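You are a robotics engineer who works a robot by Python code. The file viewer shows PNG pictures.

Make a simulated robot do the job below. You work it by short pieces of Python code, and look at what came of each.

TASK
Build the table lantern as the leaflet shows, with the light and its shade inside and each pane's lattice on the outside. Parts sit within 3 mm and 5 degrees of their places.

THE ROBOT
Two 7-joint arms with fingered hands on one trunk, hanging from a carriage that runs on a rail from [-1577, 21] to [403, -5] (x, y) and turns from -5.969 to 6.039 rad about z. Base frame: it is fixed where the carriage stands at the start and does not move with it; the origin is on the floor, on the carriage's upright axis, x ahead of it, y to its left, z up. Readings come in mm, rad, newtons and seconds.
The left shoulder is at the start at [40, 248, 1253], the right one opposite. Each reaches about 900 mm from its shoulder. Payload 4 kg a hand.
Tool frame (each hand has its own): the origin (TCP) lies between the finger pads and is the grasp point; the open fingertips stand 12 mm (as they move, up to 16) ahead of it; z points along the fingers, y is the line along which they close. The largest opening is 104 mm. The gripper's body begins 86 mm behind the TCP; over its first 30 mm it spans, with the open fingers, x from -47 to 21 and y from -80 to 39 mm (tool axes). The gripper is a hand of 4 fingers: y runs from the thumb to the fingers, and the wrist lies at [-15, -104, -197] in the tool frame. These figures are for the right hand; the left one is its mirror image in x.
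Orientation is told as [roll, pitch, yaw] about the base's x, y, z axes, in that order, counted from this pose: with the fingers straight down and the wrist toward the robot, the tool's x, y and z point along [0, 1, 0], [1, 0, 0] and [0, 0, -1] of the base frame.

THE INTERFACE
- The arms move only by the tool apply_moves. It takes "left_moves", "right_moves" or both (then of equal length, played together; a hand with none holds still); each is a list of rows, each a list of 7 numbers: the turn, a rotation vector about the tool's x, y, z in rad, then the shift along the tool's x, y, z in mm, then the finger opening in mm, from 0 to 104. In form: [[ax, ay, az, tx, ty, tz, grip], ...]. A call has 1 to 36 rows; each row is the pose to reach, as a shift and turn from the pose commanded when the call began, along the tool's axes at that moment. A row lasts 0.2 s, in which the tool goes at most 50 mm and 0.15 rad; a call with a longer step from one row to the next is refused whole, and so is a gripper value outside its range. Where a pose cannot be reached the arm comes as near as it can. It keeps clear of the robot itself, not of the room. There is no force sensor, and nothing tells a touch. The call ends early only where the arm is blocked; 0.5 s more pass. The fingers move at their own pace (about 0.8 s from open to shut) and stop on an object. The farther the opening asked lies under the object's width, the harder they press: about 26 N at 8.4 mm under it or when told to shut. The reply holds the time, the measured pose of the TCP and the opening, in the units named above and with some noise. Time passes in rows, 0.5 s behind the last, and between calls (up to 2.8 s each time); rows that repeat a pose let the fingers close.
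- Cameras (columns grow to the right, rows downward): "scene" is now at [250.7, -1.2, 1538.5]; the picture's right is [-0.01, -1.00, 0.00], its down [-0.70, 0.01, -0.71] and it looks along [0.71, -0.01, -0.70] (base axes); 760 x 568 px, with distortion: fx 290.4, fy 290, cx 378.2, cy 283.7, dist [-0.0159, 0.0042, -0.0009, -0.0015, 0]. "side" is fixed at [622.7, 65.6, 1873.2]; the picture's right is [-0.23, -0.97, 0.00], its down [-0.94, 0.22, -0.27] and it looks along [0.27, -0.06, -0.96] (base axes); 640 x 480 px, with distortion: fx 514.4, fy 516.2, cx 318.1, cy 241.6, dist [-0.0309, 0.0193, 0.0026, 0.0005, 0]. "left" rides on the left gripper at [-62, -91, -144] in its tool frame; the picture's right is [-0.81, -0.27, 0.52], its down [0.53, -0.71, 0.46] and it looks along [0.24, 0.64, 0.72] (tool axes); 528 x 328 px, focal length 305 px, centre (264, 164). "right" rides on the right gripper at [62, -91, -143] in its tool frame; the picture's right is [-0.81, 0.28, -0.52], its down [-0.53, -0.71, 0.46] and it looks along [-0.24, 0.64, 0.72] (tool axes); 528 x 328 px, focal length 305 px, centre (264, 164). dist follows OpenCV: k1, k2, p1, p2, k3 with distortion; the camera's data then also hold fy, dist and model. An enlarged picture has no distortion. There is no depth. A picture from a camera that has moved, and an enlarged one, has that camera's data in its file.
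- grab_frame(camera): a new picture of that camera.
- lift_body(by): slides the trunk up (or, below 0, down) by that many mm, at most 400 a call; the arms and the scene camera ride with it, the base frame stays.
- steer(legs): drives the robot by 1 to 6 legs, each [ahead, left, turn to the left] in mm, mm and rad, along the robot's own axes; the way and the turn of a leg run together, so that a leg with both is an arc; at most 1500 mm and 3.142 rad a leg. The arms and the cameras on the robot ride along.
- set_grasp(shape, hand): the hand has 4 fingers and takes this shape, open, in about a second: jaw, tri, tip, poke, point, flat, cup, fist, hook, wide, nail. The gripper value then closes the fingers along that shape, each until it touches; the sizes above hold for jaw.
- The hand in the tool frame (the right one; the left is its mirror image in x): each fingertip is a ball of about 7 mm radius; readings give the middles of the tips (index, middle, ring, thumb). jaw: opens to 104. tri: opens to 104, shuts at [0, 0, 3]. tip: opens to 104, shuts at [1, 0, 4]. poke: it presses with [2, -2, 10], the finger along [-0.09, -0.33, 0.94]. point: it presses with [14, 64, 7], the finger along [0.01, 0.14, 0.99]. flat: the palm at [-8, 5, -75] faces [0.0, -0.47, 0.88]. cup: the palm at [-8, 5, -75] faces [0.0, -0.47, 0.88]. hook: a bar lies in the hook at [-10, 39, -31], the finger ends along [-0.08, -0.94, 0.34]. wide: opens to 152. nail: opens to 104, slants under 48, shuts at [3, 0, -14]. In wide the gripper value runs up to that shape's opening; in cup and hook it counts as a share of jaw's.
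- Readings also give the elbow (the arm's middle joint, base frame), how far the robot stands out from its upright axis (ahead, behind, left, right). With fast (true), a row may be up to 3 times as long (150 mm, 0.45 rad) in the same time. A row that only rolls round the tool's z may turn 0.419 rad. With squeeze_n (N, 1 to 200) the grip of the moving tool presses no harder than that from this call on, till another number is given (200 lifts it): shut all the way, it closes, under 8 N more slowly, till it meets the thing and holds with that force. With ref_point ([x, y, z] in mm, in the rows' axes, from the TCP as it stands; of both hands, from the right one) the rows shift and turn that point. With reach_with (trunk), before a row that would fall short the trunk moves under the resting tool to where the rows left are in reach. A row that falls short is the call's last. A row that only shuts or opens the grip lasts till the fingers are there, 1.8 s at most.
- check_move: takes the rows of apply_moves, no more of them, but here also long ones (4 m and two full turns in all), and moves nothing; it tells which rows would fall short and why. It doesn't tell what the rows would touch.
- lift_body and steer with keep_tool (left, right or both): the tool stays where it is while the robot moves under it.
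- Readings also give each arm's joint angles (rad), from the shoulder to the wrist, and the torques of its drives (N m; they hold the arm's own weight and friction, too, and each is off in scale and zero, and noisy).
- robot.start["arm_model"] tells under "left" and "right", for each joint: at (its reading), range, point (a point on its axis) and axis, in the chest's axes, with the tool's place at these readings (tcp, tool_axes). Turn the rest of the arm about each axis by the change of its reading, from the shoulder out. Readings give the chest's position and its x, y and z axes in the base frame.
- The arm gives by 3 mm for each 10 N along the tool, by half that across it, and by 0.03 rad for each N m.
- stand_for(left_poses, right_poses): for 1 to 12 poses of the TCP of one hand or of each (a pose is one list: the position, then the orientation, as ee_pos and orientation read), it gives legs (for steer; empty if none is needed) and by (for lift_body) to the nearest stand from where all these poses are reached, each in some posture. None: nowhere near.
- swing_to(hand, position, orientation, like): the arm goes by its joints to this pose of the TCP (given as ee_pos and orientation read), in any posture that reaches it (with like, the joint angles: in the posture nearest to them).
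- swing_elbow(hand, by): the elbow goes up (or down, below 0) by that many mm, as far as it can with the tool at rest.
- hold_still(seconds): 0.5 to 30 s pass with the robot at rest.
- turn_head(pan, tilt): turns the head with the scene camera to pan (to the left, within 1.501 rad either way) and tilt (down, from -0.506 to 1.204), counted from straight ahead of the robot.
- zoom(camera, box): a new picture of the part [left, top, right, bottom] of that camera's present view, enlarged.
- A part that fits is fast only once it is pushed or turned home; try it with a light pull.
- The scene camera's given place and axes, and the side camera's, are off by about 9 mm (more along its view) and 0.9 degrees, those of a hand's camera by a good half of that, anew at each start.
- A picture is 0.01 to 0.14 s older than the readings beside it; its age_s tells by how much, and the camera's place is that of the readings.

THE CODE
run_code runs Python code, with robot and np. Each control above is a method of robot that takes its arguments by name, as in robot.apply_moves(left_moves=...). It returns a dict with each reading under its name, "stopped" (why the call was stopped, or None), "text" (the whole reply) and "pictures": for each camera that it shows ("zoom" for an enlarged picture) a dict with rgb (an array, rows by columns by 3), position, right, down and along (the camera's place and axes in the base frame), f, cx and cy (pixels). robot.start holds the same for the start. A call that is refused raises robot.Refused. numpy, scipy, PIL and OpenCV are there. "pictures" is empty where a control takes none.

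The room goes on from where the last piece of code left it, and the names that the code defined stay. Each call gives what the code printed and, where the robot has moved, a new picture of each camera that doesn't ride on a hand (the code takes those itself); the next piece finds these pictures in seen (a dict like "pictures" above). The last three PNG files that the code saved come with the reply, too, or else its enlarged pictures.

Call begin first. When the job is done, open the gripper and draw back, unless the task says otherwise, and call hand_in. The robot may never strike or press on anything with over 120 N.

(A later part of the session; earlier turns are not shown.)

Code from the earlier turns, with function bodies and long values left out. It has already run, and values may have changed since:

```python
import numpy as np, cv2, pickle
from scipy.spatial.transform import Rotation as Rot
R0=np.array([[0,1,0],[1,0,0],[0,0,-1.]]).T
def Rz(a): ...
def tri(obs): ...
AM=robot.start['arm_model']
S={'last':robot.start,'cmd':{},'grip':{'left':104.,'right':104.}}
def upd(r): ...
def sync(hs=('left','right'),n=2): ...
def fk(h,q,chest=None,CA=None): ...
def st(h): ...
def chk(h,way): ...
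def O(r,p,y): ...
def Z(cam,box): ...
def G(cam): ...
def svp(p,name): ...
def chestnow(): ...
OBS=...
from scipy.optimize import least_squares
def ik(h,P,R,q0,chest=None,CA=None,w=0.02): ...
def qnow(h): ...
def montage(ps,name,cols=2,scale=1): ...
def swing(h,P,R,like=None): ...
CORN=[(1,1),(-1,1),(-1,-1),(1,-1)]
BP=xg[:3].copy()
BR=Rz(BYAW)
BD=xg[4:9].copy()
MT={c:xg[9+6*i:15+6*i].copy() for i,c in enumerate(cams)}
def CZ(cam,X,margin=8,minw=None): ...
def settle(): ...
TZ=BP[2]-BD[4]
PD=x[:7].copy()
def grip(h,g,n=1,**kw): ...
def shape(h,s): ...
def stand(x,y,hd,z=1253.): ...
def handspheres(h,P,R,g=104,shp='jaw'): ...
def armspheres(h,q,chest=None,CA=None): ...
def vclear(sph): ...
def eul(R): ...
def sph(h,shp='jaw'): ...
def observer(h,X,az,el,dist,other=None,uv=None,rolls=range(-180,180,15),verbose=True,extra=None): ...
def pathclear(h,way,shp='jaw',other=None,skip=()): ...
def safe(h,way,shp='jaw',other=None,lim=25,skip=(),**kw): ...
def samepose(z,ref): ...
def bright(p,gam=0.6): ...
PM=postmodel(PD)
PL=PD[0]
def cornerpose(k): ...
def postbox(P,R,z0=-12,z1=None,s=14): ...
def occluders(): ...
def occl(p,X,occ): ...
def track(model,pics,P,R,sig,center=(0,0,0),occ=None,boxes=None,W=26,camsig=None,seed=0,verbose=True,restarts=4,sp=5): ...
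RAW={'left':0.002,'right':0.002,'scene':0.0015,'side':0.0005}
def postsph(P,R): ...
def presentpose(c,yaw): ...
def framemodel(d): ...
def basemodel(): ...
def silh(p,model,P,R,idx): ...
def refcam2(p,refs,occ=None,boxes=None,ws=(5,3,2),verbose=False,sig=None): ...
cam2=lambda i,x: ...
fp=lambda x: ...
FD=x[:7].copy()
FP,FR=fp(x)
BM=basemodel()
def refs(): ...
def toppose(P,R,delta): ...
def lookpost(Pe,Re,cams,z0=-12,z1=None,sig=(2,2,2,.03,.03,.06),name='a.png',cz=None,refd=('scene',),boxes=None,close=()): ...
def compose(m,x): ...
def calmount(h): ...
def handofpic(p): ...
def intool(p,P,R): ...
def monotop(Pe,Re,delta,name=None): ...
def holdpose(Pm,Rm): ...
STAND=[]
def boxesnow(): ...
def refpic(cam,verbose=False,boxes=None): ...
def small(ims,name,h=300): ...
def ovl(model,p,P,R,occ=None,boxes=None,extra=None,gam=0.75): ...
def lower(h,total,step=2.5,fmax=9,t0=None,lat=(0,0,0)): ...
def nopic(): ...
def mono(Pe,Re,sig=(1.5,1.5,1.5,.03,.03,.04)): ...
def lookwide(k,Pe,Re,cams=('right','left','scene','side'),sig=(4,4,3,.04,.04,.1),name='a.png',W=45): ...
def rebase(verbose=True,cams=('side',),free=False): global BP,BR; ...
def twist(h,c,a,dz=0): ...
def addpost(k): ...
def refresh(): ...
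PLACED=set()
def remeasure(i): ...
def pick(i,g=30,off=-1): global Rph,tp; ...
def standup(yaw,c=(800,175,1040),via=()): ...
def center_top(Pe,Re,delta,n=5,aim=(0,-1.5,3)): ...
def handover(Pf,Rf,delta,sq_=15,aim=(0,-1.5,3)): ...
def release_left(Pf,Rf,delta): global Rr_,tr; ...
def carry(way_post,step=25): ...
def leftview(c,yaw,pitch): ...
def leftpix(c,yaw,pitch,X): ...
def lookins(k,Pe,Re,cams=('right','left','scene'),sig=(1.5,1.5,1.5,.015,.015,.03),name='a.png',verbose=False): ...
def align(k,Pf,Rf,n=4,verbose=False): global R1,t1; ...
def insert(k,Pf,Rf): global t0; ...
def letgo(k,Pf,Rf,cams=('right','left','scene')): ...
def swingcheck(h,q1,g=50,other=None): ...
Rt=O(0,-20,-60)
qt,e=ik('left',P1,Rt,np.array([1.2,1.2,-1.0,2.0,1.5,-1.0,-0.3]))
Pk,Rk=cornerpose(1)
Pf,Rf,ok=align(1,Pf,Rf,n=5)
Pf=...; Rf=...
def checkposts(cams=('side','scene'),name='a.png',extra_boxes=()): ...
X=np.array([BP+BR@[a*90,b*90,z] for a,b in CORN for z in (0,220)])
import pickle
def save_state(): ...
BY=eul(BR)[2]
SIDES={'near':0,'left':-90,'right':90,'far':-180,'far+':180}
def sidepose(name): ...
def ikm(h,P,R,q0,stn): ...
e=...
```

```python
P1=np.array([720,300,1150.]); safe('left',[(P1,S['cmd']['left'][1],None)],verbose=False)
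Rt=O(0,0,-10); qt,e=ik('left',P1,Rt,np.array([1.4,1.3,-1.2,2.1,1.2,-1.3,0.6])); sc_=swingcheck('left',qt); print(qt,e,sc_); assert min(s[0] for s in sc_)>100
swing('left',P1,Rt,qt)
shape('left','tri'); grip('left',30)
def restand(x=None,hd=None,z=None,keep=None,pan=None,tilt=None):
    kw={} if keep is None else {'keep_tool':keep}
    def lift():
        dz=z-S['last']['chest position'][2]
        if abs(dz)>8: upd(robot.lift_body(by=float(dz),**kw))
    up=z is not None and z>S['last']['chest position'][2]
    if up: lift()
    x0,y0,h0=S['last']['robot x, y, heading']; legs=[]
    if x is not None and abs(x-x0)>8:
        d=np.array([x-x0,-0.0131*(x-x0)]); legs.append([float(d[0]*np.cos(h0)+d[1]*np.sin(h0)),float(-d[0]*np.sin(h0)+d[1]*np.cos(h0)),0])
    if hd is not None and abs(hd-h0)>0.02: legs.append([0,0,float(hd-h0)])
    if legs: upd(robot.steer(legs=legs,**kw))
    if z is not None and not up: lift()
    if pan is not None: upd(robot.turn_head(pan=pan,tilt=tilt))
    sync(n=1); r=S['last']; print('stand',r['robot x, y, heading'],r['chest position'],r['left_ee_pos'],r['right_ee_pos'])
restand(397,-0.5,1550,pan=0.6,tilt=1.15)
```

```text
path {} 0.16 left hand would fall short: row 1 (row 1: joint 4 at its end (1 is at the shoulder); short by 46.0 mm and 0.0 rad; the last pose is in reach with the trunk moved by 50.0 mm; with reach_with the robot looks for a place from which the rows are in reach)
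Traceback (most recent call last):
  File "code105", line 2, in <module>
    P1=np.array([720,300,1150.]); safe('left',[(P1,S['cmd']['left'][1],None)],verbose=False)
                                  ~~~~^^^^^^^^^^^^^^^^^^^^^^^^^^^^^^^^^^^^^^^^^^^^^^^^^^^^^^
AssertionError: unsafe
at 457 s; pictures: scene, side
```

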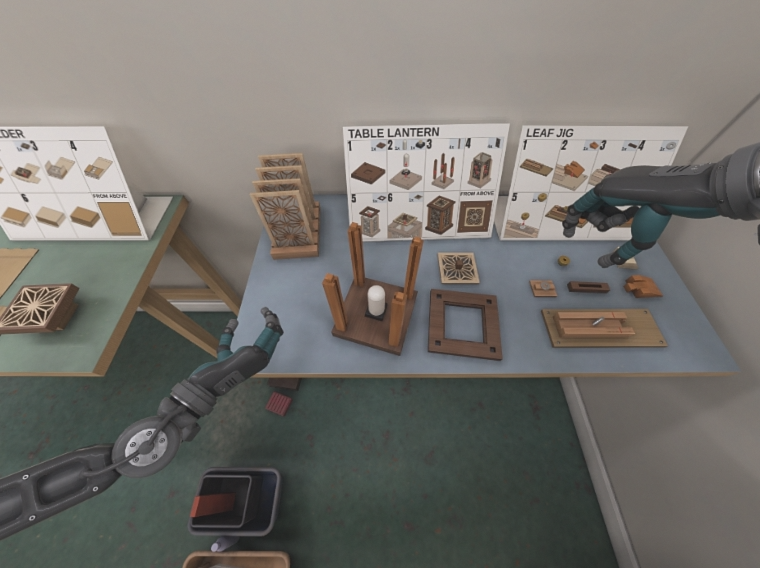

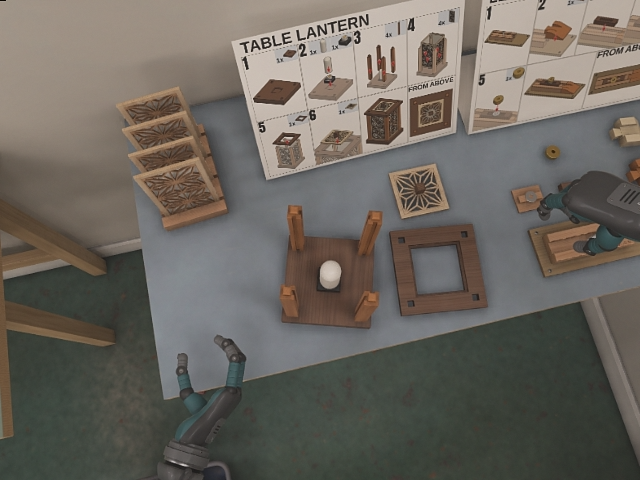

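```python
import inspect
names='fix safe servo twist inhand outhand tq force lower ikm sph vclear leftview leftpix refpic refs occluders boxesnow refresh rebase checkposts postbox cornerpose sidepose save_state grip shape swing swingcheck small montage bright nopic samepose ovl boxaround'.split()
src=''
for n in names:
    f=globals().get(n)
    try: s=inspect.getsource(f)
    except Exception as e: s=f'{n}{inspect.signature(f) if f else None} NOSRC\n'
    src+=s
print(src)
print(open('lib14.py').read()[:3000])
for k,v in OBS.items(): print(k,v[0],eul(v[1]),v[2])
```

```text
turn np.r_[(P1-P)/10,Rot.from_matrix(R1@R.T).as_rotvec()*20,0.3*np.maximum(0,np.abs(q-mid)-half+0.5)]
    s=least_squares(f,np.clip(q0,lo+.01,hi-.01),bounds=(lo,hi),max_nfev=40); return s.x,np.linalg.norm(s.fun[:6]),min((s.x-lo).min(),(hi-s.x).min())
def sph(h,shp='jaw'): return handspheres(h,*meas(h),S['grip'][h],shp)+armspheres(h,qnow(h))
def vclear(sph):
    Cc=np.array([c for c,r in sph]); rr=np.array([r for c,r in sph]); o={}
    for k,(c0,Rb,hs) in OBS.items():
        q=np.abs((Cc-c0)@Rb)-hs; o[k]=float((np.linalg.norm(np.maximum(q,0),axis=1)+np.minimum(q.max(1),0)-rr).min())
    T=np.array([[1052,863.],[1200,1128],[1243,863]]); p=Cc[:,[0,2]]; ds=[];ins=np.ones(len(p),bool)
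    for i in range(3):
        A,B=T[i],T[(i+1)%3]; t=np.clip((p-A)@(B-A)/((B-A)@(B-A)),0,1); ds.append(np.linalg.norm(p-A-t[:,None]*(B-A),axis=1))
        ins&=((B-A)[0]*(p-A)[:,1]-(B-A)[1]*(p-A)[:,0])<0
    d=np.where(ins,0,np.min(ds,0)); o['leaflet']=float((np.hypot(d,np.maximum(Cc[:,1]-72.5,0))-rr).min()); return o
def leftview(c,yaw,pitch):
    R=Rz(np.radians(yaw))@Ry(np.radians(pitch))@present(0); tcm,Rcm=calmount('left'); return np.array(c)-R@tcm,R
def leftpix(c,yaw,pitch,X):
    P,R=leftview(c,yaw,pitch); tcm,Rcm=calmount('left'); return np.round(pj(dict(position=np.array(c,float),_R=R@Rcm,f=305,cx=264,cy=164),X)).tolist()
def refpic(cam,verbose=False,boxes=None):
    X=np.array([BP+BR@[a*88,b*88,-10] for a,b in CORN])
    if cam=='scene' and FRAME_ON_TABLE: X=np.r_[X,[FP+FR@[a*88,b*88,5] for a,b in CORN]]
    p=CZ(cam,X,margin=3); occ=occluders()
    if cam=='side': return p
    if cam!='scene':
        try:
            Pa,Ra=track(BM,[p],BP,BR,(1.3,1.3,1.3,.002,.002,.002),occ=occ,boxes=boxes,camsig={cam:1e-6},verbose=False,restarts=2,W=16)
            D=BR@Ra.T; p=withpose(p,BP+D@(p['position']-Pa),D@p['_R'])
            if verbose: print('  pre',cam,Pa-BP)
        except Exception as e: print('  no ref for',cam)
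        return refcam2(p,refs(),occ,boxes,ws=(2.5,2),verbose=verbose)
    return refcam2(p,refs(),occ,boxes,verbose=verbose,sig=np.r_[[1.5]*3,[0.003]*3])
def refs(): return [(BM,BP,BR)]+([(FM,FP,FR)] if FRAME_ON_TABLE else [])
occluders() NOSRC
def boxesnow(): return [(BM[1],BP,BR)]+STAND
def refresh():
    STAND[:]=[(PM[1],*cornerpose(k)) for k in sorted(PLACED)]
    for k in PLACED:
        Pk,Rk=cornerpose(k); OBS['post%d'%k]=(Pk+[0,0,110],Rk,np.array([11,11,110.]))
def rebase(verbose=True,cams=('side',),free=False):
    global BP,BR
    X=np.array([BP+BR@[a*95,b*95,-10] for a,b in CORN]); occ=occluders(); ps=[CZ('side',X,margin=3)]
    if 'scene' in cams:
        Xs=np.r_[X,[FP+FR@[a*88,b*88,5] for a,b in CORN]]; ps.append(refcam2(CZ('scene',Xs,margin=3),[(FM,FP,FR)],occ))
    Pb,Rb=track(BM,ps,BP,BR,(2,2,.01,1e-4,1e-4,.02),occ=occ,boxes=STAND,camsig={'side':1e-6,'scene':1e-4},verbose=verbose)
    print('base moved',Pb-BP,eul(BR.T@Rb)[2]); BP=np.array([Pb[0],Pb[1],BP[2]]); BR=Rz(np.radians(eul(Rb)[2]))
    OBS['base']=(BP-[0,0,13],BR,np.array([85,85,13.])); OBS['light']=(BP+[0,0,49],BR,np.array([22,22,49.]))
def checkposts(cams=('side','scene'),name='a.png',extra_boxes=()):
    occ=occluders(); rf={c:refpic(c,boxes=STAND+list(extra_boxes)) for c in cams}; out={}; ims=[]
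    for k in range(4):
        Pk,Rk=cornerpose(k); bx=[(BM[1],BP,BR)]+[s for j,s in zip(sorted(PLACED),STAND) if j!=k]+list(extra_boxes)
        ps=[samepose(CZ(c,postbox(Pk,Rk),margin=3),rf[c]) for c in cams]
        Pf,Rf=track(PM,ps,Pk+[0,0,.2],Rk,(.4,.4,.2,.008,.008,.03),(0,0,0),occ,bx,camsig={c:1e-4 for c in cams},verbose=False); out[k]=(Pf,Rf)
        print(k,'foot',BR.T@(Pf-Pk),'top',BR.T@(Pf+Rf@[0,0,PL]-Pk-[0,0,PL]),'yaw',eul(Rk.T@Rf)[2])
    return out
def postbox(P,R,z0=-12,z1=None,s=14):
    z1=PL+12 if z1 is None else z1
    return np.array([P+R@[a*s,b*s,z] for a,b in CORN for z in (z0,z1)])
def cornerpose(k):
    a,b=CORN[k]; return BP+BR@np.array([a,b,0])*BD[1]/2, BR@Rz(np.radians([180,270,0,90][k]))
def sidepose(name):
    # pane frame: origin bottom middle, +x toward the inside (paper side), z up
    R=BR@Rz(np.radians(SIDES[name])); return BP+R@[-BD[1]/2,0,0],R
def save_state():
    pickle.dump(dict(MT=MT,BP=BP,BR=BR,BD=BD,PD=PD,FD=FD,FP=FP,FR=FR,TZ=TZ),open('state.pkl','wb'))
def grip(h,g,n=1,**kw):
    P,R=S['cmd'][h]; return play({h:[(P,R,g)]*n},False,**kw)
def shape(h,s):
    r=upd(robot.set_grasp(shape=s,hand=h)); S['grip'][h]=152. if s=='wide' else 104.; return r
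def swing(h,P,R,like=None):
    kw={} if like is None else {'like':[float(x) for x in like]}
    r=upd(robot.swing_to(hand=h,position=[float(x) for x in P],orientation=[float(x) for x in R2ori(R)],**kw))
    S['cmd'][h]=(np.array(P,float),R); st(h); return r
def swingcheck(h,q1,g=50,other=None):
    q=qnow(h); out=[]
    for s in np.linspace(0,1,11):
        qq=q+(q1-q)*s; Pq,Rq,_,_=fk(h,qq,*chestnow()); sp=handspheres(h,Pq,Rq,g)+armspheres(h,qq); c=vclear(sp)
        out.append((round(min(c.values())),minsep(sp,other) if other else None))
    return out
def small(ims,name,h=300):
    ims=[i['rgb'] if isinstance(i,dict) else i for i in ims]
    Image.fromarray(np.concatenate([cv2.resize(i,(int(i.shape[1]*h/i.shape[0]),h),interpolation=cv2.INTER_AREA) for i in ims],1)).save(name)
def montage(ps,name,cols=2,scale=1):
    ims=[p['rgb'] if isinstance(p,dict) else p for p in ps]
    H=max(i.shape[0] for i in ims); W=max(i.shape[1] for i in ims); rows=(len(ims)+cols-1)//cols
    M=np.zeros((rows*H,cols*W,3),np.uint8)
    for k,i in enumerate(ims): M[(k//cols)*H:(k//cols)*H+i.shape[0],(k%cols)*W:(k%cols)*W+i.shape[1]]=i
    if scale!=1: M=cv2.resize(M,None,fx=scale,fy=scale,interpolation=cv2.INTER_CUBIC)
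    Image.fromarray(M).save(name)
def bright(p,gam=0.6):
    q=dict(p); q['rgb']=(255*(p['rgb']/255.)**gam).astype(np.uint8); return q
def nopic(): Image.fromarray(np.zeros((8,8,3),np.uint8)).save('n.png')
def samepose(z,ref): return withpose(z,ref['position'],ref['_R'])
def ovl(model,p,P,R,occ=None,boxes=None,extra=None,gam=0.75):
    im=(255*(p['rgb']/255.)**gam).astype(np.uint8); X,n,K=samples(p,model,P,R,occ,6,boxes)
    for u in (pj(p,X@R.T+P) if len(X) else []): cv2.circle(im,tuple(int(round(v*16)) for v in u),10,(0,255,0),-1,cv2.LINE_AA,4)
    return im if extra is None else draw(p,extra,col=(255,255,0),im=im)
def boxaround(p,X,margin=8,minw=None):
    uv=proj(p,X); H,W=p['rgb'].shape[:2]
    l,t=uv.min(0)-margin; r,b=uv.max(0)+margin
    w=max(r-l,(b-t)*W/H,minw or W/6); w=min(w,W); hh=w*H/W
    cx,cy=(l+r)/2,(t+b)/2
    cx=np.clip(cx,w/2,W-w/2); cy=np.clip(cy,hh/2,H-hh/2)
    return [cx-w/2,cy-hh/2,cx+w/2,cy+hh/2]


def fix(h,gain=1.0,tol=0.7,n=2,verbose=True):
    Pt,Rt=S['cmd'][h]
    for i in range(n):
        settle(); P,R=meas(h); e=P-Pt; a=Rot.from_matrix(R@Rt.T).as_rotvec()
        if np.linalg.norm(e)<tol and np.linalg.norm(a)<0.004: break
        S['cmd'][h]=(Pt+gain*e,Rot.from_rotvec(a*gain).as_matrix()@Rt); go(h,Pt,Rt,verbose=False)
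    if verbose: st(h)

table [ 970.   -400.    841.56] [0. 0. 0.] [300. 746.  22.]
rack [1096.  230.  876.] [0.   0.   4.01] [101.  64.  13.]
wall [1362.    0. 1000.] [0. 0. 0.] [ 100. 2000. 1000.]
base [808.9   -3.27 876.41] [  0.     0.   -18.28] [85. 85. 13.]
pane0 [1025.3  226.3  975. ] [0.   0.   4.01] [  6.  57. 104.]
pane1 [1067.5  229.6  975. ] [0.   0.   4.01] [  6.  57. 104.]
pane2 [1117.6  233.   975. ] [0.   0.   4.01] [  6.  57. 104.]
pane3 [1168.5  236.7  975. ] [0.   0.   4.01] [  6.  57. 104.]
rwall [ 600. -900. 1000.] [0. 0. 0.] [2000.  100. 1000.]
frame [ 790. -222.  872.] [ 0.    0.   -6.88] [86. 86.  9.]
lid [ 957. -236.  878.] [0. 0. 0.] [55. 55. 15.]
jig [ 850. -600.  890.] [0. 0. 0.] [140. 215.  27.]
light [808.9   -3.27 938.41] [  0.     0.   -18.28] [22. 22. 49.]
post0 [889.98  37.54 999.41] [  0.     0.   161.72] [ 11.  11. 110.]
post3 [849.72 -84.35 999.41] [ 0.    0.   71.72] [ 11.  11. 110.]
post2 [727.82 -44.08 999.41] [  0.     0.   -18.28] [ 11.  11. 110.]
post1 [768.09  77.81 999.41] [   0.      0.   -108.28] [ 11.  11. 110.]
at 457 s; pictures: none, as the robot has not moved
```

```python
src=''
for n in 'servo twist inhand outhand tq force lower ikm'.split():
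    f=globals().get(n)
    try: s=inspect.getsource(f)
    except Exception as e: s=f'{n}{inspect.signature(f) if f else None} NOSRC\n'
    src+=s
print(src)
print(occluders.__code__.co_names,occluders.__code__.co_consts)
print(S['last']['text'])
print(AM['left']['range'],AM['right']['range'])
```

```text
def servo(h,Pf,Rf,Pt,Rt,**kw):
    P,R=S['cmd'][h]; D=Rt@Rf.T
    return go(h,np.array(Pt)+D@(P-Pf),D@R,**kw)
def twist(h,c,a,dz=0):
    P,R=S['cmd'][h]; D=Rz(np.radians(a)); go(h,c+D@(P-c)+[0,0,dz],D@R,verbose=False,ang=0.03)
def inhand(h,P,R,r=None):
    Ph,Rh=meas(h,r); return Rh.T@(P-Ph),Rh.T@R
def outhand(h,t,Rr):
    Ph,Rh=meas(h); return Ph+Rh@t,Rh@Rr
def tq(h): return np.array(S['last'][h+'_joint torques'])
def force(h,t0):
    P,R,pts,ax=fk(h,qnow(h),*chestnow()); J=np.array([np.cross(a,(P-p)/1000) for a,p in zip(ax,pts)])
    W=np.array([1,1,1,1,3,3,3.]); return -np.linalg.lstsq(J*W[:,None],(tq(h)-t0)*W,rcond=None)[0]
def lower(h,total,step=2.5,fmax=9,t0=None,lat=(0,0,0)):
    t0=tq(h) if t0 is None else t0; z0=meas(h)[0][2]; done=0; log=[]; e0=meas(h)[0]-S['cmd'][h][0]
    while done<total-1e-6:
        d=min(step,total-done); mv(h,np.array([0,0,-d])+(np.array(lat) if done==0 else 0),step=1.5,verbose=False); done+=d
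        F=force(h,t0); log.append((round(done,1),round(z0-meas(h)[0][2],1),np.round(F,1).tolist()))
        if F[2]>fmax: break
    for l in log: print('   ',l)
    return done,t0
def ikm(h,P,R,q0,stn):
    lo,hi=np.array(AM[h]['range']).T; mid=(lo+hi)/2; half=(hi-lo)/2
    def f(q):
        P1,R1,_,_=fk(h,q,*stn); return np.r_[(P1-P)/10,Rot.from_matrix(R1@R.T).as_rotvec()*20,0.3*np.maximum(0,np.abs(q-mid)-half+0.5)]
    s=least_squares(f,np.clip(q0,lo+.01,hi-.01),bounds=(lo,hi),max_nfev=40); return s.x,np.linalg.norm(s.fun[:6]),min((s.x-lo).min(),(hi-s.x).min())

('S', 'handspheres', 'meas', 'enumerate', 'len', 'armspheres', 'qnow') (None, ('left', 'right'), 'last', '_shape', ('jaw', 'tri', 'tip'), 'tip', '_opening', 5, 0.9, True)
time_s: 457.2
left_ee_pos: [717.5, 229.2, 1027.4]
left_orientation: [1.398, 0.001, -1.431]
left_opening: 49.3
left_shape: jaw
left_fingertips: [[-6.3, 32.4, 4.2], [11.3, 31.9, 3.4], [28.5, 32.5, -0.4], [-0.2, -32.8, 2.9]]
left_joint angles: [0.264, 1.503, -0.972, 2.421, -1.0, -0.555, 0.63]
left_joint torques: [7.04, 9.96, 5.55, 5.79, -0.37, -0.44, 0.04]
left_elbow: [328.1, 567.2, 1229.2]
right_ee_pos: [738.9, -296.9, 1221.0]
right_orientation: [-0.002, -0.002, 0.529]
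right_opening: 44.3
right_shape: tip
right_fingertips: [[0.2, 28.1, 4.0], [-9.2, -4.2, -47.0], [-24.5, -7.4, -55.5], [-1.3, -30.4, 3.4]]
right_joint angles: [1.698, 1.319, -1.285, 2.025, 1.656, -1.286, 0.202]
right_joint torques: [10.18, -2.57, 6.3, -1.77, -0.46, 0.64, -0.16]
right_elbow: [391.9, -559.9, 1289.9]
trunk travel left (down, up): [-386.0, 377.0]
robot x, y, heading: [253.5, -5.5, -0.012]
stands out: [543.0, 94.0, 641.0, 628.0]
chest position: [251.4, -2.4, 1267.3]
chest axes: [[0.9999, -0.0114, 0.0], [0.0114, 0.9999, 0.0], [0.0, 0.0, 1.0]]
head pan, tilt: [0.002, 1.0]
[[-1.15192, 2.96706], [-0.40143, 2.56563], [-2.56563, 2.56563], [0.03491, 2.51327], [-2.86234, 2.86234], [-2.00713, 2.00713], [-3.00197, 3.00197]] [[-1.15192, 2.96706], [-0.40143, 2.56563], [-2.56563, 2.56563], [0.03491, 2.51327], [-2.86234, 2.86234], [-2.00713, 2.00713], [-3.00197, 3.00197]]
at 457 s; pictures: none, as the robot has not moved
```

```python
a=G('scene'); b=G('side'); small([a,b],'a.png',480)
qt=np.array([1.4,1.3,-1.2,2.1,1.2,-1.3,0.6])
for P in [(760,290,1150),(790,280,1120),(780,300,1180)]:
    print(P,pathclear('left',[(np.array(P,float),None,None)]),chk('left',[(np.array(P,float),None,None)])[:200])
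q1,e=ik('left',np.array([800,290,1250.]),O(0,0,-10),qt); print(q1,e)
print(swingcheck('left',q1))
```

```text
(760, 290, 1150) ({}, np.float64(0.0)) every row is in reach
left fingertips at the last pose, as now bent (base frame): [[767.0, 260.0, 1142.0], [769.0, 260.0, 1159.0], [769.0, 260.0, 1177.0], [758.0, 324.0, 1148.0]]
(790, 280, 1120) ({}, np.float64(0.0)) every row is in reach
left fingertips at the last pose, as now bent (base frame): [[797.0, 250.0, 1112.0], [799.0, 250.0, 1129.0], [799.0, 250.0, 1147.0], [788.0, 314.0, 1118.0]]
(780, 300, 1180) ({}, np.float64(0.0)) every row is in reach
left fingertips at the last pose, as now bent (base frame): [[787.0, 270.0, 1172.0], [789.0, 270.0, 1189.0], [789.0, 270.0, 1207.0], [778.0, 335.0, 1178.0]]
[ 1.59  1.13 -1.1   1.87  1.38 -1.49  0.55] 1.439790226528264e-05
[(101, None), (116, None), (148, None), (165, None), (153, None), (150, None), (153, None), (158, None), (171, None), (198, None), (235, None)]
at 457 s; pictures: scene, side, a.png
```

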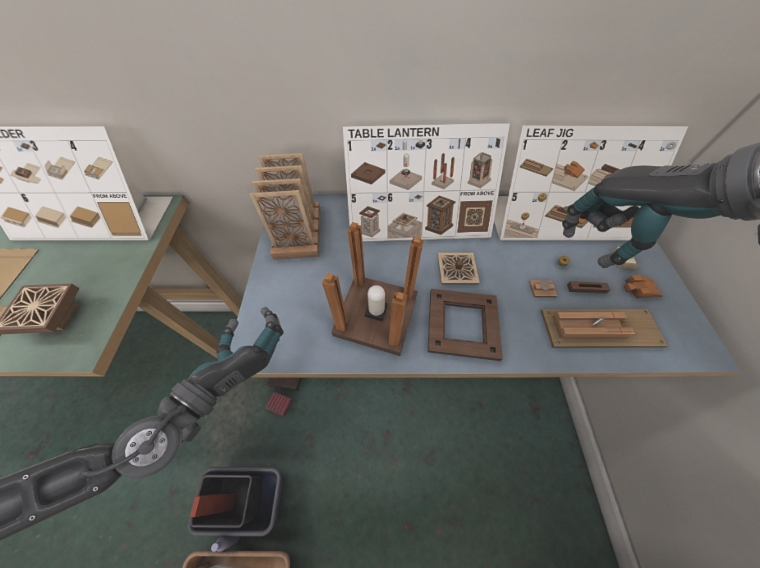

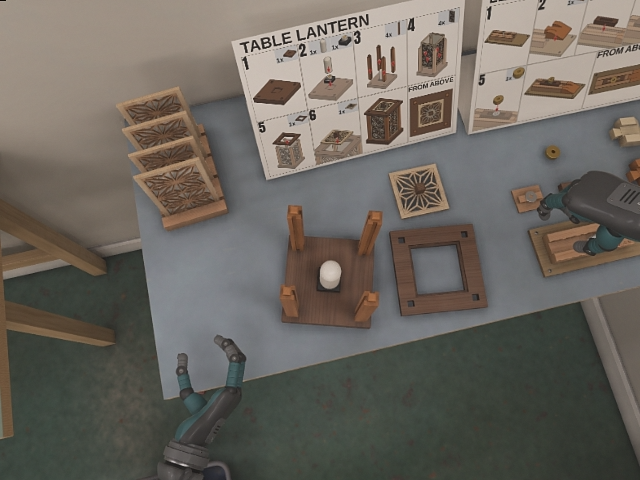

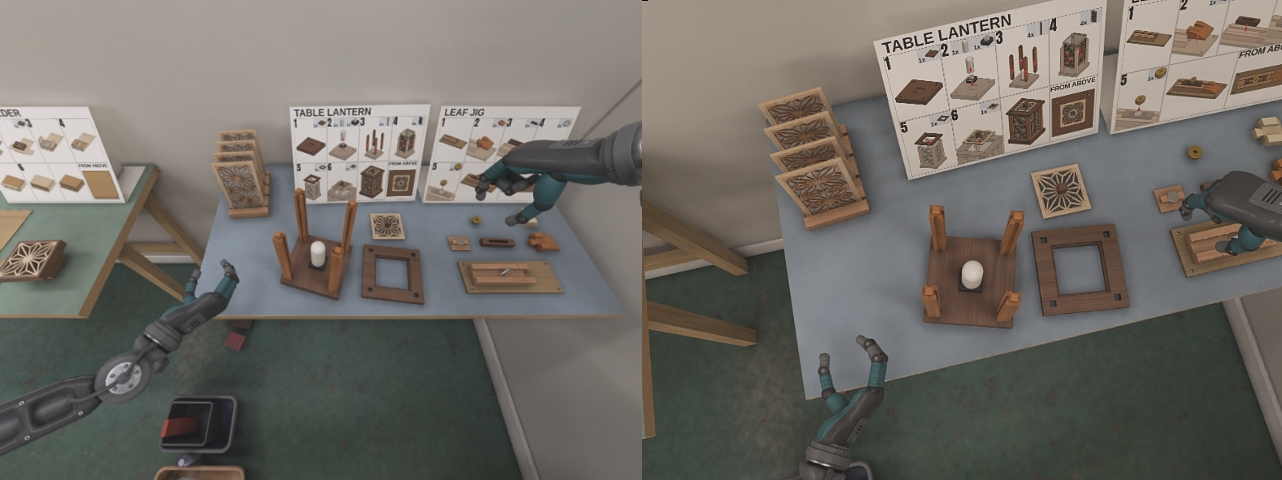

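```python
safe('left',[(np.array([780,300,1180.]),None,None)])
print(swingcheck('left',q1))
swing('left',[800,290,1250],O(0,0,-10),q1)
def restand(x=None,hd=None,z=None,pan=None,tilt=None,keep=None):
    kw={} if keep is None else {'keep_tool':keep}
    def lift():
        if z is not None:
            dz=z-S['last']['chest position'][2]
            if abs(dz)>5: upd(robot.lift_body(by=float(dz),**kw))
    up=z is not None and z>S['last']['chest position'][2]
    if up: lift()
    x0,y0,h=S['last']['robot x, y, heading']; legs=[]
    if x is not None and abs(x-x0)>3:
        dx=x-x0; dy=-0.0131*dx; legs.append([float(dx*np.cos(h)+dy*np.sin(h)),float(-dx*np.sin(h)+dy*np.cos(h)),0.])
    if hd is not None and abs(hd-h)>0.01: legs.append([0.,0.,float(hd-h)])
    if legs: upd(robot.steer(legs=legs,**kw))
    if not up: lift()
    if pan is not None: upd(robot.turn_head(pan=pan,tilt=tilt))
    sync(n=1); print('stand',S['last']['robot x, y, heading'],S['last']['chest position']); st('left'); st('right')
def standclear(x,hd,z):
    # clearance while carriage moves with arms frozen
    x0,y0,h0=S['last']['robot x, y, heading']; c0,CA0=chestnow(); out=[]
    for s in np.linspace(0,1,9):
        xx=x0+(x-x0)*min(1,2*s); hh=h0+(hd-h0)*max(0,2*s-1); stn=(np.array([xx,c0[1],max(z,c0[2]) if s<1 else z]),Rz(hh)); m={}
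        for h in ('left','right'):
            P,R,_,_=fk(h,qnow(h),*stn); c=vclear(handspheres(h,P,R,S['grip'][h])+armspheres(h,qnow(h),*stn)); k=min(c,key=c.get); m[h]=(k,round(c[k]))
        out.append(m)
    return out
for l in standclear(397,-0.5,1550): print(l)
nopic()
```

```text
path {} 0.0 every row is in reach
left pos [ 778.3  300.9 1180.6] ori [ 79.9   0.2 -82. ] open 49.3 err [-1.7  0.9  0.6] [0.16 0.1  0.01] q [ 0.52  1.81 -0.72  2.37 -0.7  -0.2   0.85] elb [ 290.  564. 1327.]
[(167, None), (211, None), (236, None), (243, None), (247, None), (243, None), (232, None), (219, None), (209, None), (215, None), (233, None)]
left pos [ 800.9  289.2 1249.3] ori [ 0.2  0.1 -9.8] open 49.3 err [ 0.9 -0.8 -0.7] [0.18 0.03 0.2 ] q [ 1.49  1.11 -0.97  1.88  1.34 -1.54  0.55] elb [ 466.  525. 1268.]
{'left': ('wall', 402), 'right': ('rwall', 185)}
{'left': ('wall', 366), 'right': ('rwall', 185)}
{'left': ('wall', 330), 'right': ('rwall', 185)}
{'left': ('wall', 294), 'right': ('rwall', 185)}
{'left': ('wall', 259), 'right': ('rwall', 185)}
{'left': ('wall', 225), 'right': ('rwall', 172)}
{'left': ('wall', 200), 'right': ('rwall', 168)}
{'left': ('wall', 185), 'right': ('rwall', 172)}
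{'left': ('wall', 180), 'right': ('rwall', 185)}
at 463 s; pictures: scene, side, n.png
```

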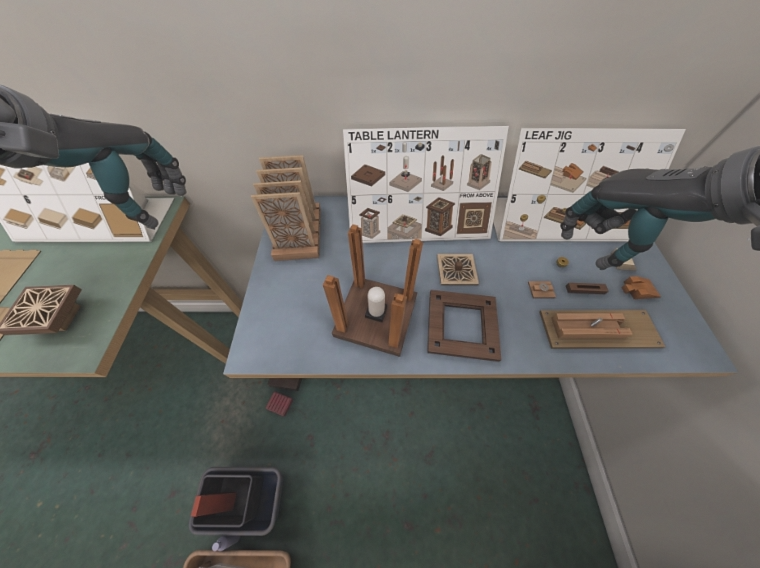

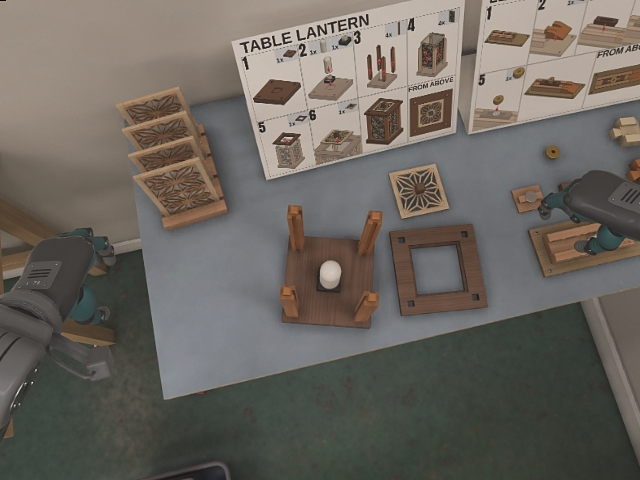

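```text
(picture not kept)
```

```python
X=np.array([[1020,170,870],[1020,285,870],[1020,170,1080],[1020,285,1080],[1170,180,1080],[1170,295,1080]])
ps=[CZ(c,X,margin=4) for c in ('left','side','scene')]
montage([bright(p,0.8) for p in ps],'a.png',2)
z=Z('side',[300,10,470,140]); svp(z,'b.png')
print([p['rgb'].shape for p in ps])
```

```text
[(328, 528, 3), (480, 640, 3), (568, 760, 3)]
at 463 s; pictures: a.png, b.png
```

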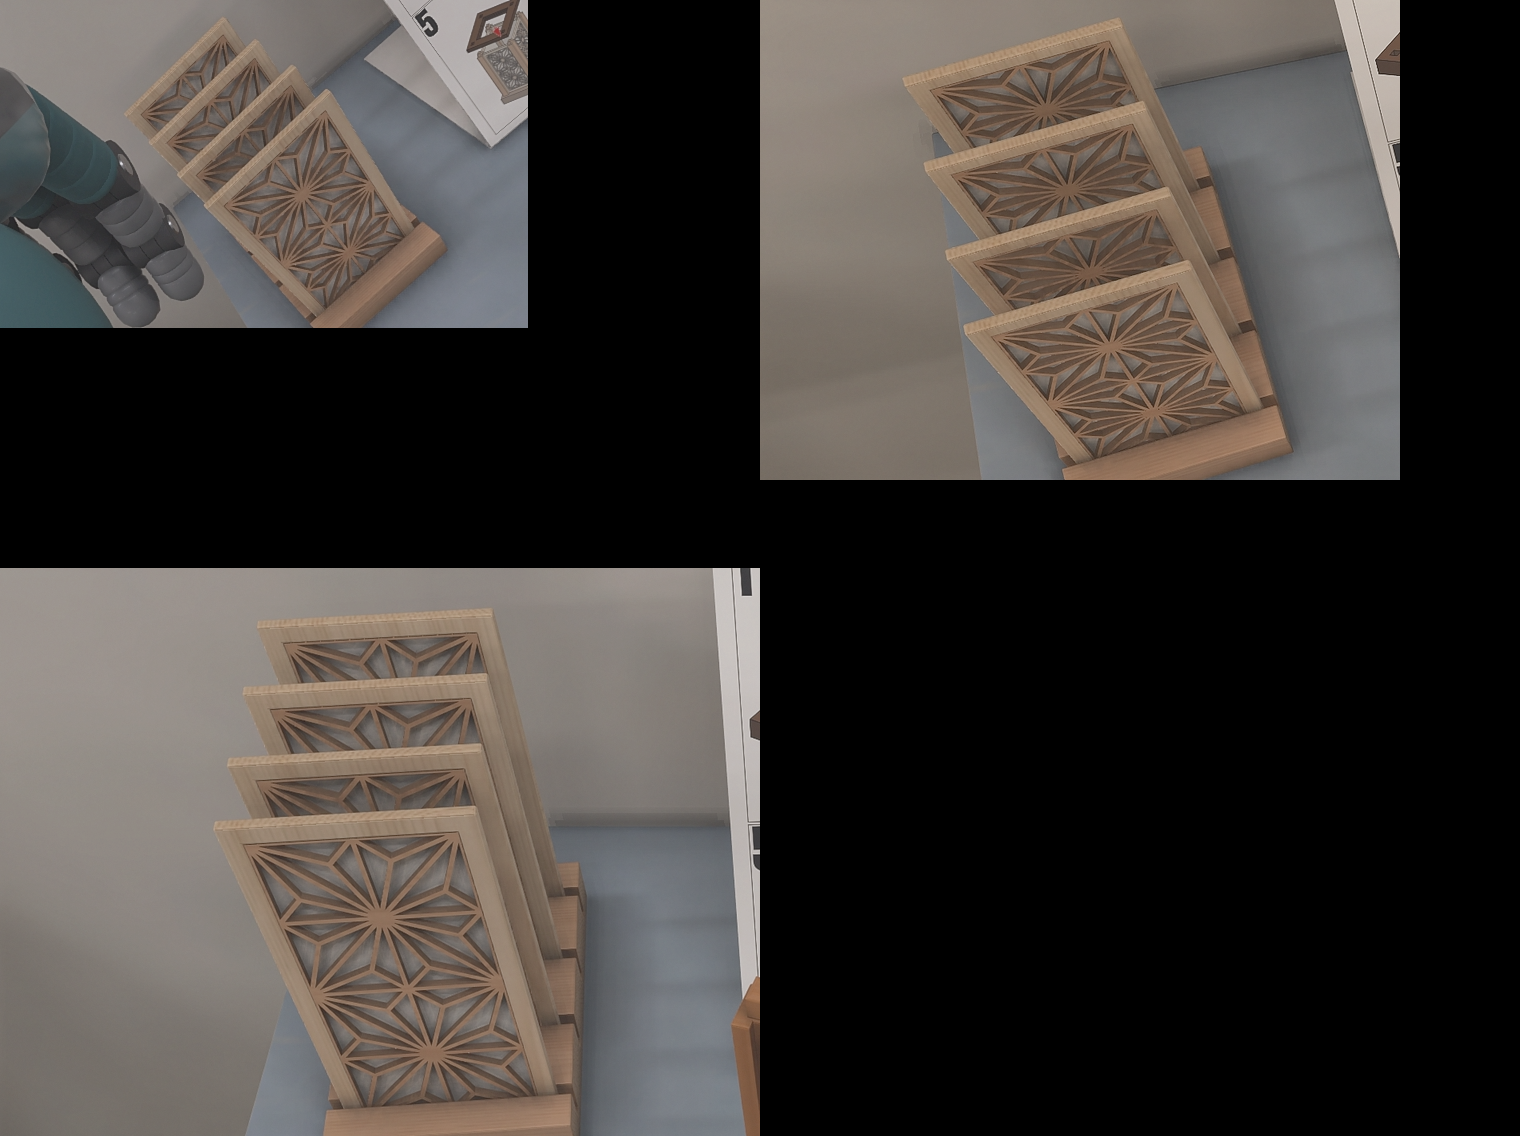

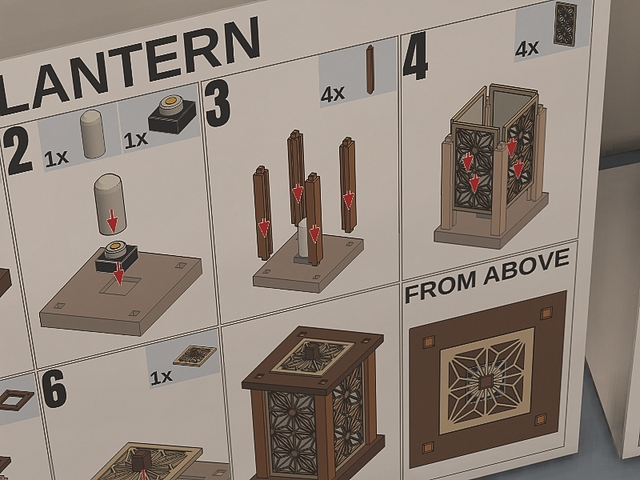

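```python
def panemodel(d):
    w,H,t,r=d; A=lambda *a:np.array(a,float); s=[]
    for x in (-t/2,t/2):
        c=[A(x,-w/2,0),A(x,w/2,0),A(x,w/2,H),A(x,-w/2,H)]; s+=[(c[i],c[(i+1)%4]) for i in range(4)]
    for y in (-w/2,w/2):
        for z in (0,H): s.append((A(-t/2,y,z),A(t/2,y,z)))
    for x in (-t/2,t/2)[:1]:
        c=[A(x,-w/2+r,r),A(x,w/2-r,r),A(x,w/2-r,H-r),A(x,-w/2+r,H-r)]; s+=[(c[i],c[(i+1)%4]) for i in range(4)]
    return s,[((-t/2,-w/2,0),(t/2,w/2,H))]
ND=[112.3,206,6,10]; NM=panemodel(ND)
RB=([((-101,-64,-13),(101,64,13))],OBS['rack'][0],OBS['rack'][1])
occ=occluders()
PN=[(np.array([x,y,1078-206.]),Rz(0.07)) for x,y in [(1024,226),(1066,229.6),(1116,233),(1167,236.7)]]
for it in range(2):
  for k in range(4):
    bx=[RB]+[(NM[1],*PN[j]) for j in range(4) if j!=k]
    PN[k]=track(NM,ps,*PN[k],(2,2,2,.01,.02,.02),(0,0,200),occ,bx,camsig=RAW,verbose=it==1)
    if it: print(k,PN[k][0],'top',PN[k][0]+PN[k][1]@[0,0,206],eul(PN[k][1]))
ims=[]
for p in ps:
    q=dict(p)
    for k in range(4):
        q['rgb']=ovl(NM,q,*PN[k],occ,[RB]+[(NM[1],*PN[j]) for j in range(4) if j!=k],gam=1)
    ims.append(q['rgb'])
montage(ims[1:],'a.png',2)
```

```text
track 4.68 [('left', 212, 0.32, [-1.4, 1.9]), ('side', 261, 0.46, [0.6, -0.2]), ('scene', 411, 0.61, [0.6, -1.0])]
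0 [1015.24  224.38  866.61] top [1021.11  224.7  1072.53] [0.02 1.64 4.  ]
track 4.57 [('left', 108, 0.21, [-0.3, 1.0]), ('side', 206, 0.33, [0.3, -0.1]), ('scene', 277, 0.24, [-0.1, -1.1])]
1 [1057.85  226.09  865.91] top [1063.17  228.25 1071.83] [-0.51  1.51  3.35]
track 4.38 [('left', 105, 0.22, [0.7, 0.5]), ('side', 220, 0.61, [0.1, -0.1]), ('scene', 323, 0.19, [-0.7, -0.8])]
2 [1108.11  229.14  865.37] top [1113.99  231.88 1071.27] [-0.67  1.67  3.08]
track 3.93 [('left', 97, 0.25, [0.5, 0.7]), ('side', 222, 0.33, [0.2, -0.1]), ('scene', 263, 0.24, [-0.9, -0.8])]
3 [1160.    233.33  864.56] top [1164.89  235.72 1070.49] [-0.59  1.4   3.24]
at 463 s; pictures: a.png
```

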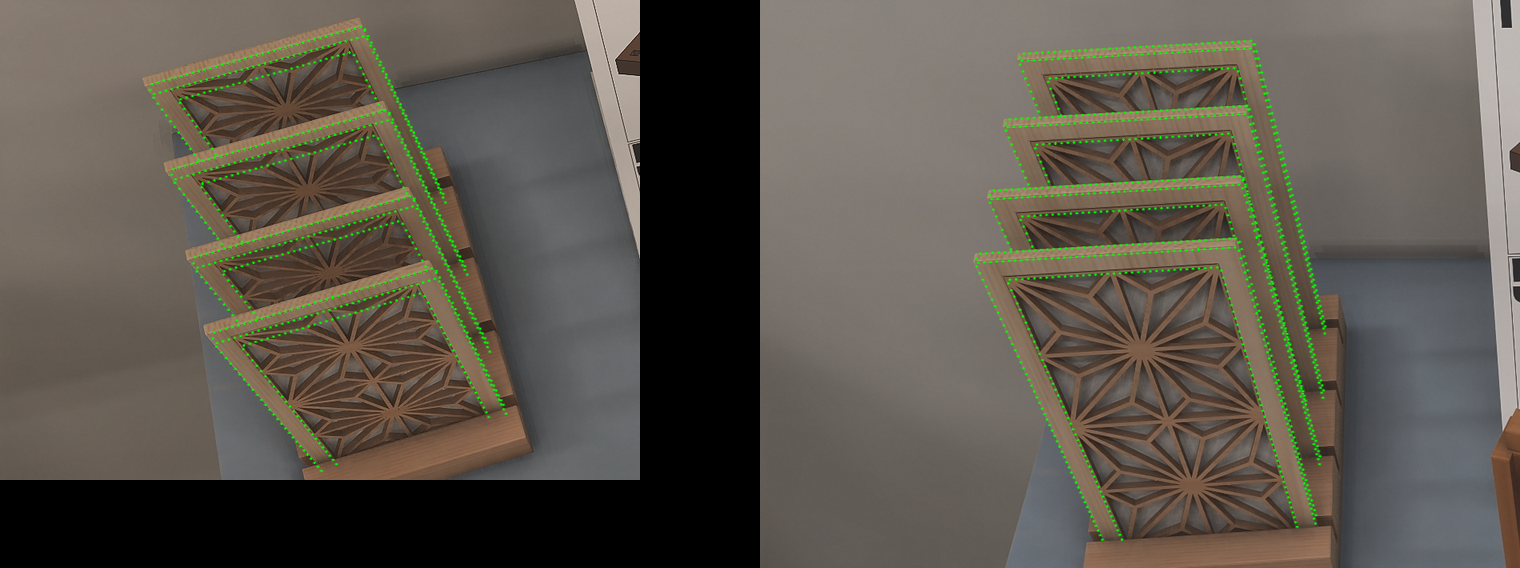

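```python
X0=np.array([[1020,165,1060],[1020,285,1060],[1025,165,1085],[1025,285,1085]])
zs=[CZ(c,X0,margin=2) for c in ('left','side','scene')]
montage([bright(p,0.8) for p in zs],'a.png',2)
for nm,o in dict(BL=[(204,203),(205,325),(214.5,254)],BR=[(327,89),(428,260),(474,238)]).items():
    print(nm,tri(list(zip(ps,o))))
```

```text
BL (array([1025.58,  283.48, 1068.14]), [1.9, 1.5, 1.3])
BR (array([1032.03,  170.88, 1068.87]), [2.7, 2.2, 1.2])
at 463 s; pictures: a.png
```

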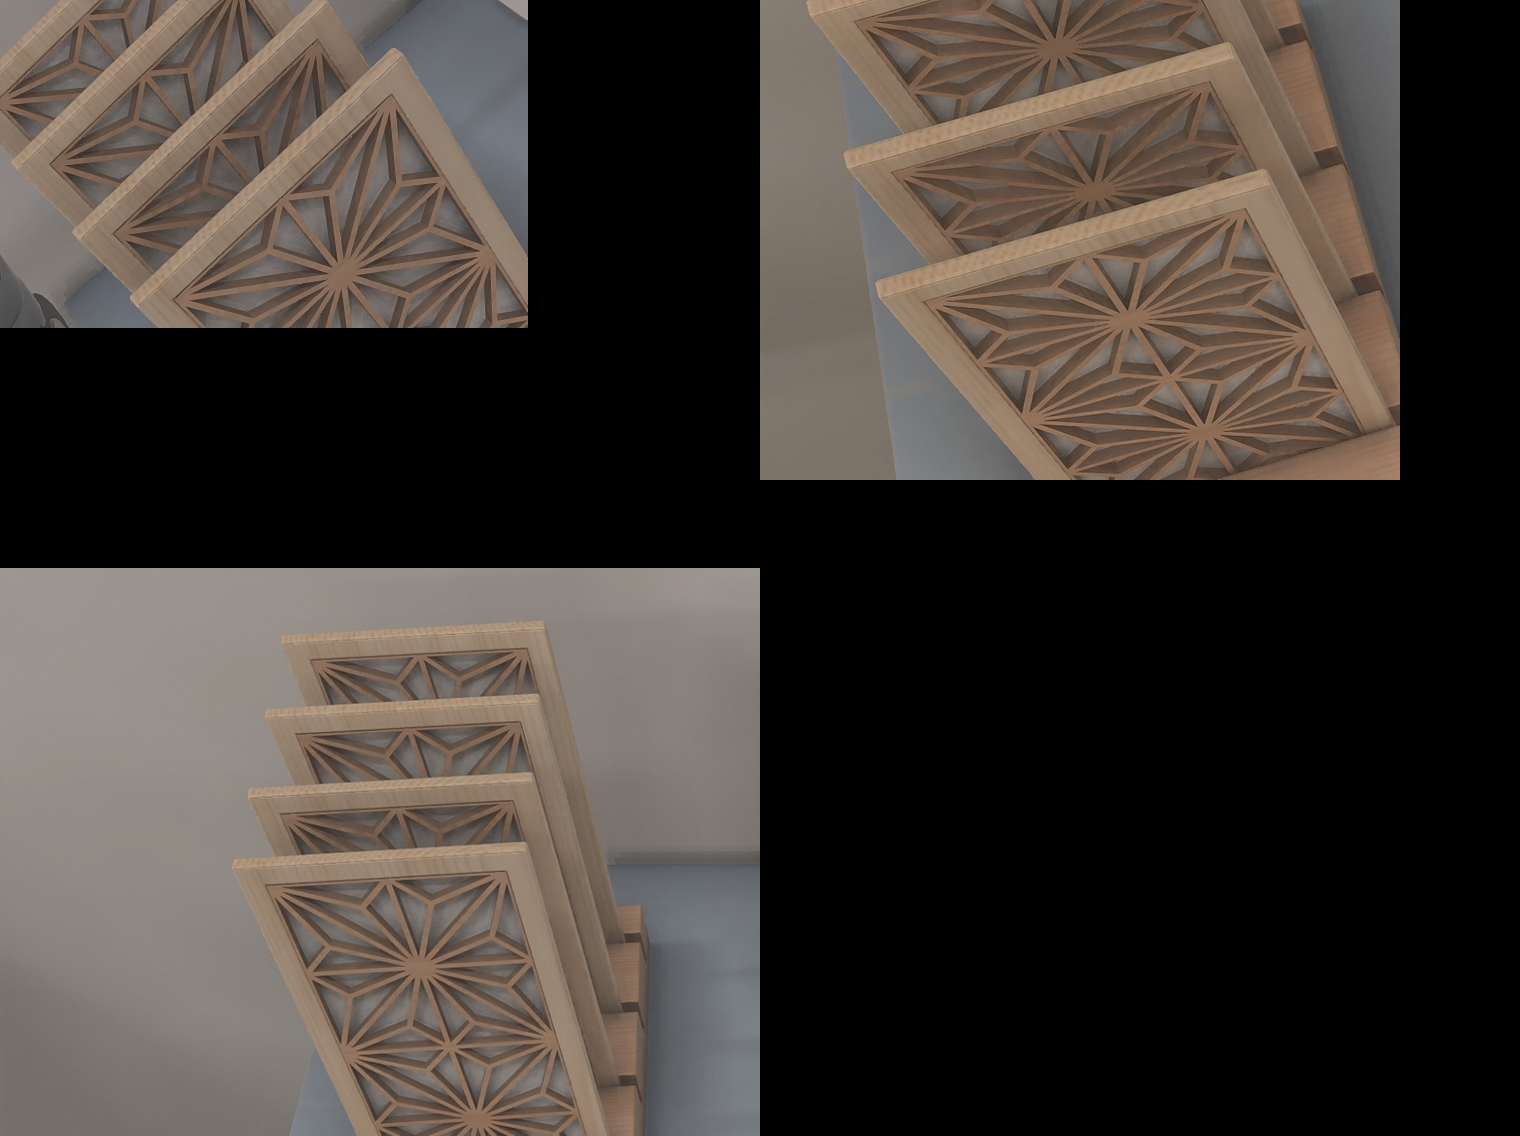

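```python
Xp=np.array([1030,226,1050.])
for az,el,d in [(175,12,300),(160,12,300),(150,15,280),(180,20,300),(130,12,260)]:
    o=observer('left',Xp,az,el,d,other=sph('right','tip'))
    if o: print(az,el,d,pathclear('left',[(o[0],o[1],None)]),chk('left',[(o[0],o[1],None)]).split('\n')[0])
```

```text
observer [ 904.94  311.56 1083.98] [ -2. -48.   1.] clear 86 margin 0.54 [ 0.65  1.17 -0.87  1.97 -0.28 -0.69  1.56]
175 12 300 ({}, np.float64(0.0)) every row is in reach
observer [ 931.4   340.96 1084.29] [ -2. -48. -14.] clear 75 margin 0.77 [ 0.37  1.01 -0.37  1.74  0.7  -0.23  0.38]
160 12 300 ({}, np.float64(0.0)) every row is in reach
observer [ 966.22  306.89 1141.95] [ 59. -24. -77.] clear 75 margin 0.91 [ 0.66  0.92 -0.47  1.6   1.63 -0.48 -1.46]
150 15 280 ({}, np.float64(0.0)) every row is in reach
observer [ 906.09  299.59 1107.83] [  5. -40.  -0.] clear 88 margin 0.5 [ 0.92  1.15 -1.04  2.01  0.06 -0.89  1.28]
180 20 300 ({}, np.float64(0.0)) every row is in reach
observer [ 993.5   298.65 1140.59] [  72.  -14. -105.] clear 62 margin 0.83 [ 1.53  0.98 -1.73  1.16  0.11  0.78  0.21]
130 12 260 ({}, np.float64(0.0)) every row is in reach
at 463 s; pictures: scene, side
```

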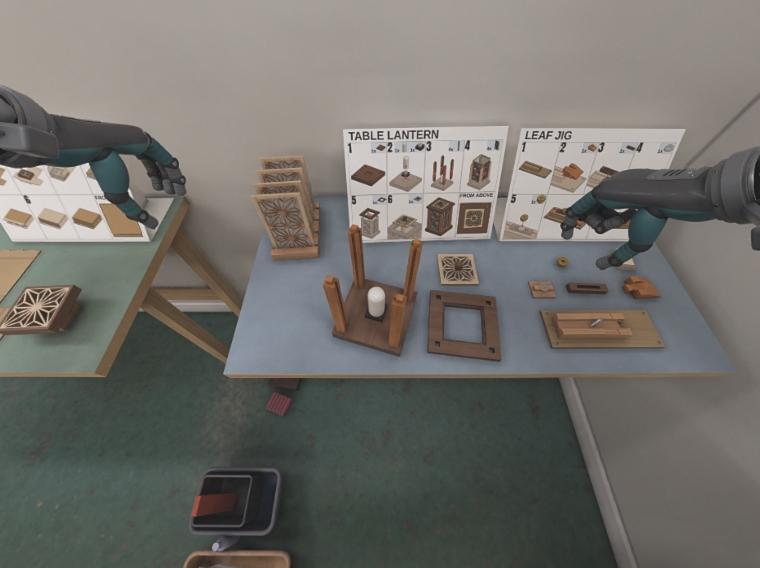

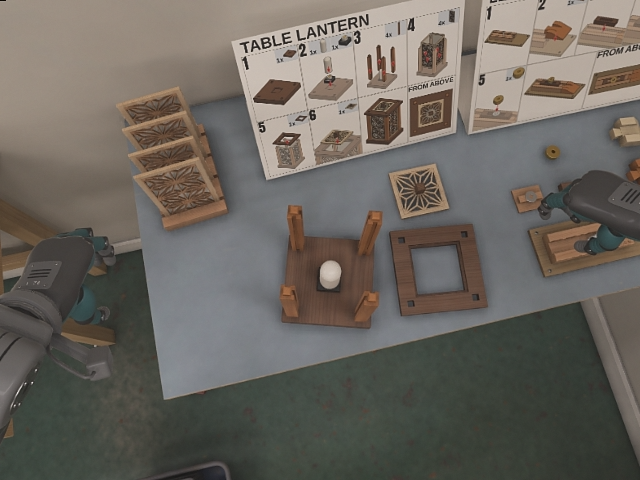

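```python
shape('left','tip'); grip('left',30)
o=observer('left',Xp,178,16,310,other=sph('right','tip'))
safe('left',[(o[0],o[1],None)],'tip'); settle()
pl1=CZ('left',X,margin=4); svp(bright(pl1,0.8),'a.png')
```

```text
observer [ 897.    303.06 1107.55] [ 11. -44.  -8.] clear 102 margin 0.47 [ 0.9   1.22 -1.06  2.05 -0.07 -0.81  1.31]
path {} 0.0 every row is in reach
left pos [ 898.1  304.8 1107.4] ori [ 10.7 -44.2  -7.4] open 31.0 err [ 1.1   1.74 -0.15] [-0.27 -0.12  0.17] q [ 0.95  1.23 -1.13  2.05 -0.09 -0.81  1.36] elb [ 418.  540. 1196.]
at 468 s; pictures: scene, side, a.png
```

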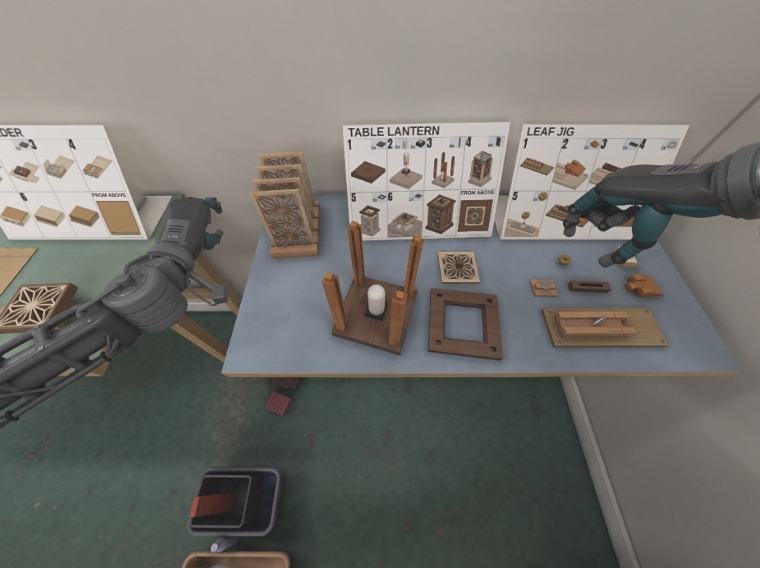

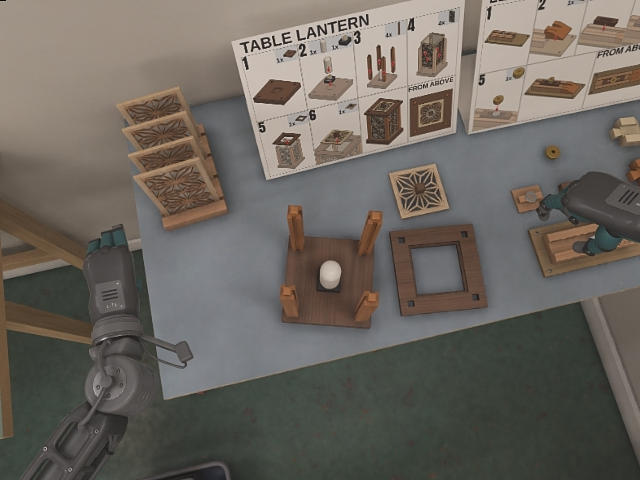

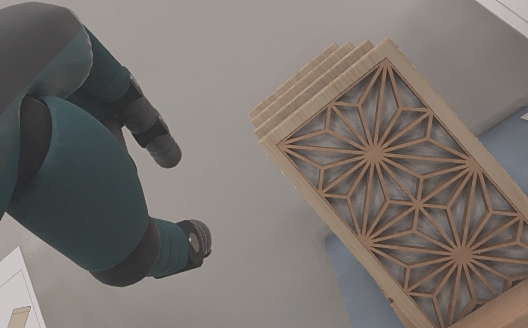

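```python
pl2=CZ('left',np.array([[1022,165,1040],[1022,285,1040],[1025,165,1082],[1025,285,1082]]),margin=2)
print(tri([(pl1,(258.5,141)),(ps[1],(205,325)),(ps[2],(214.5,254))]),tri([(pl1,(388,37.5)),(ps[1],(428,260)),(ps[2],(474,238))]))
print(tri([(pl1,(258.5,141)),(ps[0],(204,203))]),tri([(pl1,(388,37.5)),(ps[0],(327,89))]))
montage([bright(pl2,0.8)],'a.png',1,scale=2)
```

```text
(array([1023.23,  282.86, 1072.54]), [1.1, 1.4, 2.3]) (array([1030.58,  170.48, 1072.44]), [1.4, 1.8, 1.9])
(array([1017.69,  281.36, 1074.95]), [0.5, 0.5]) (array([1023.81,  170.59, 1074.26]), [0.0, 0.0])
at 468 s; pictures: a.png
```

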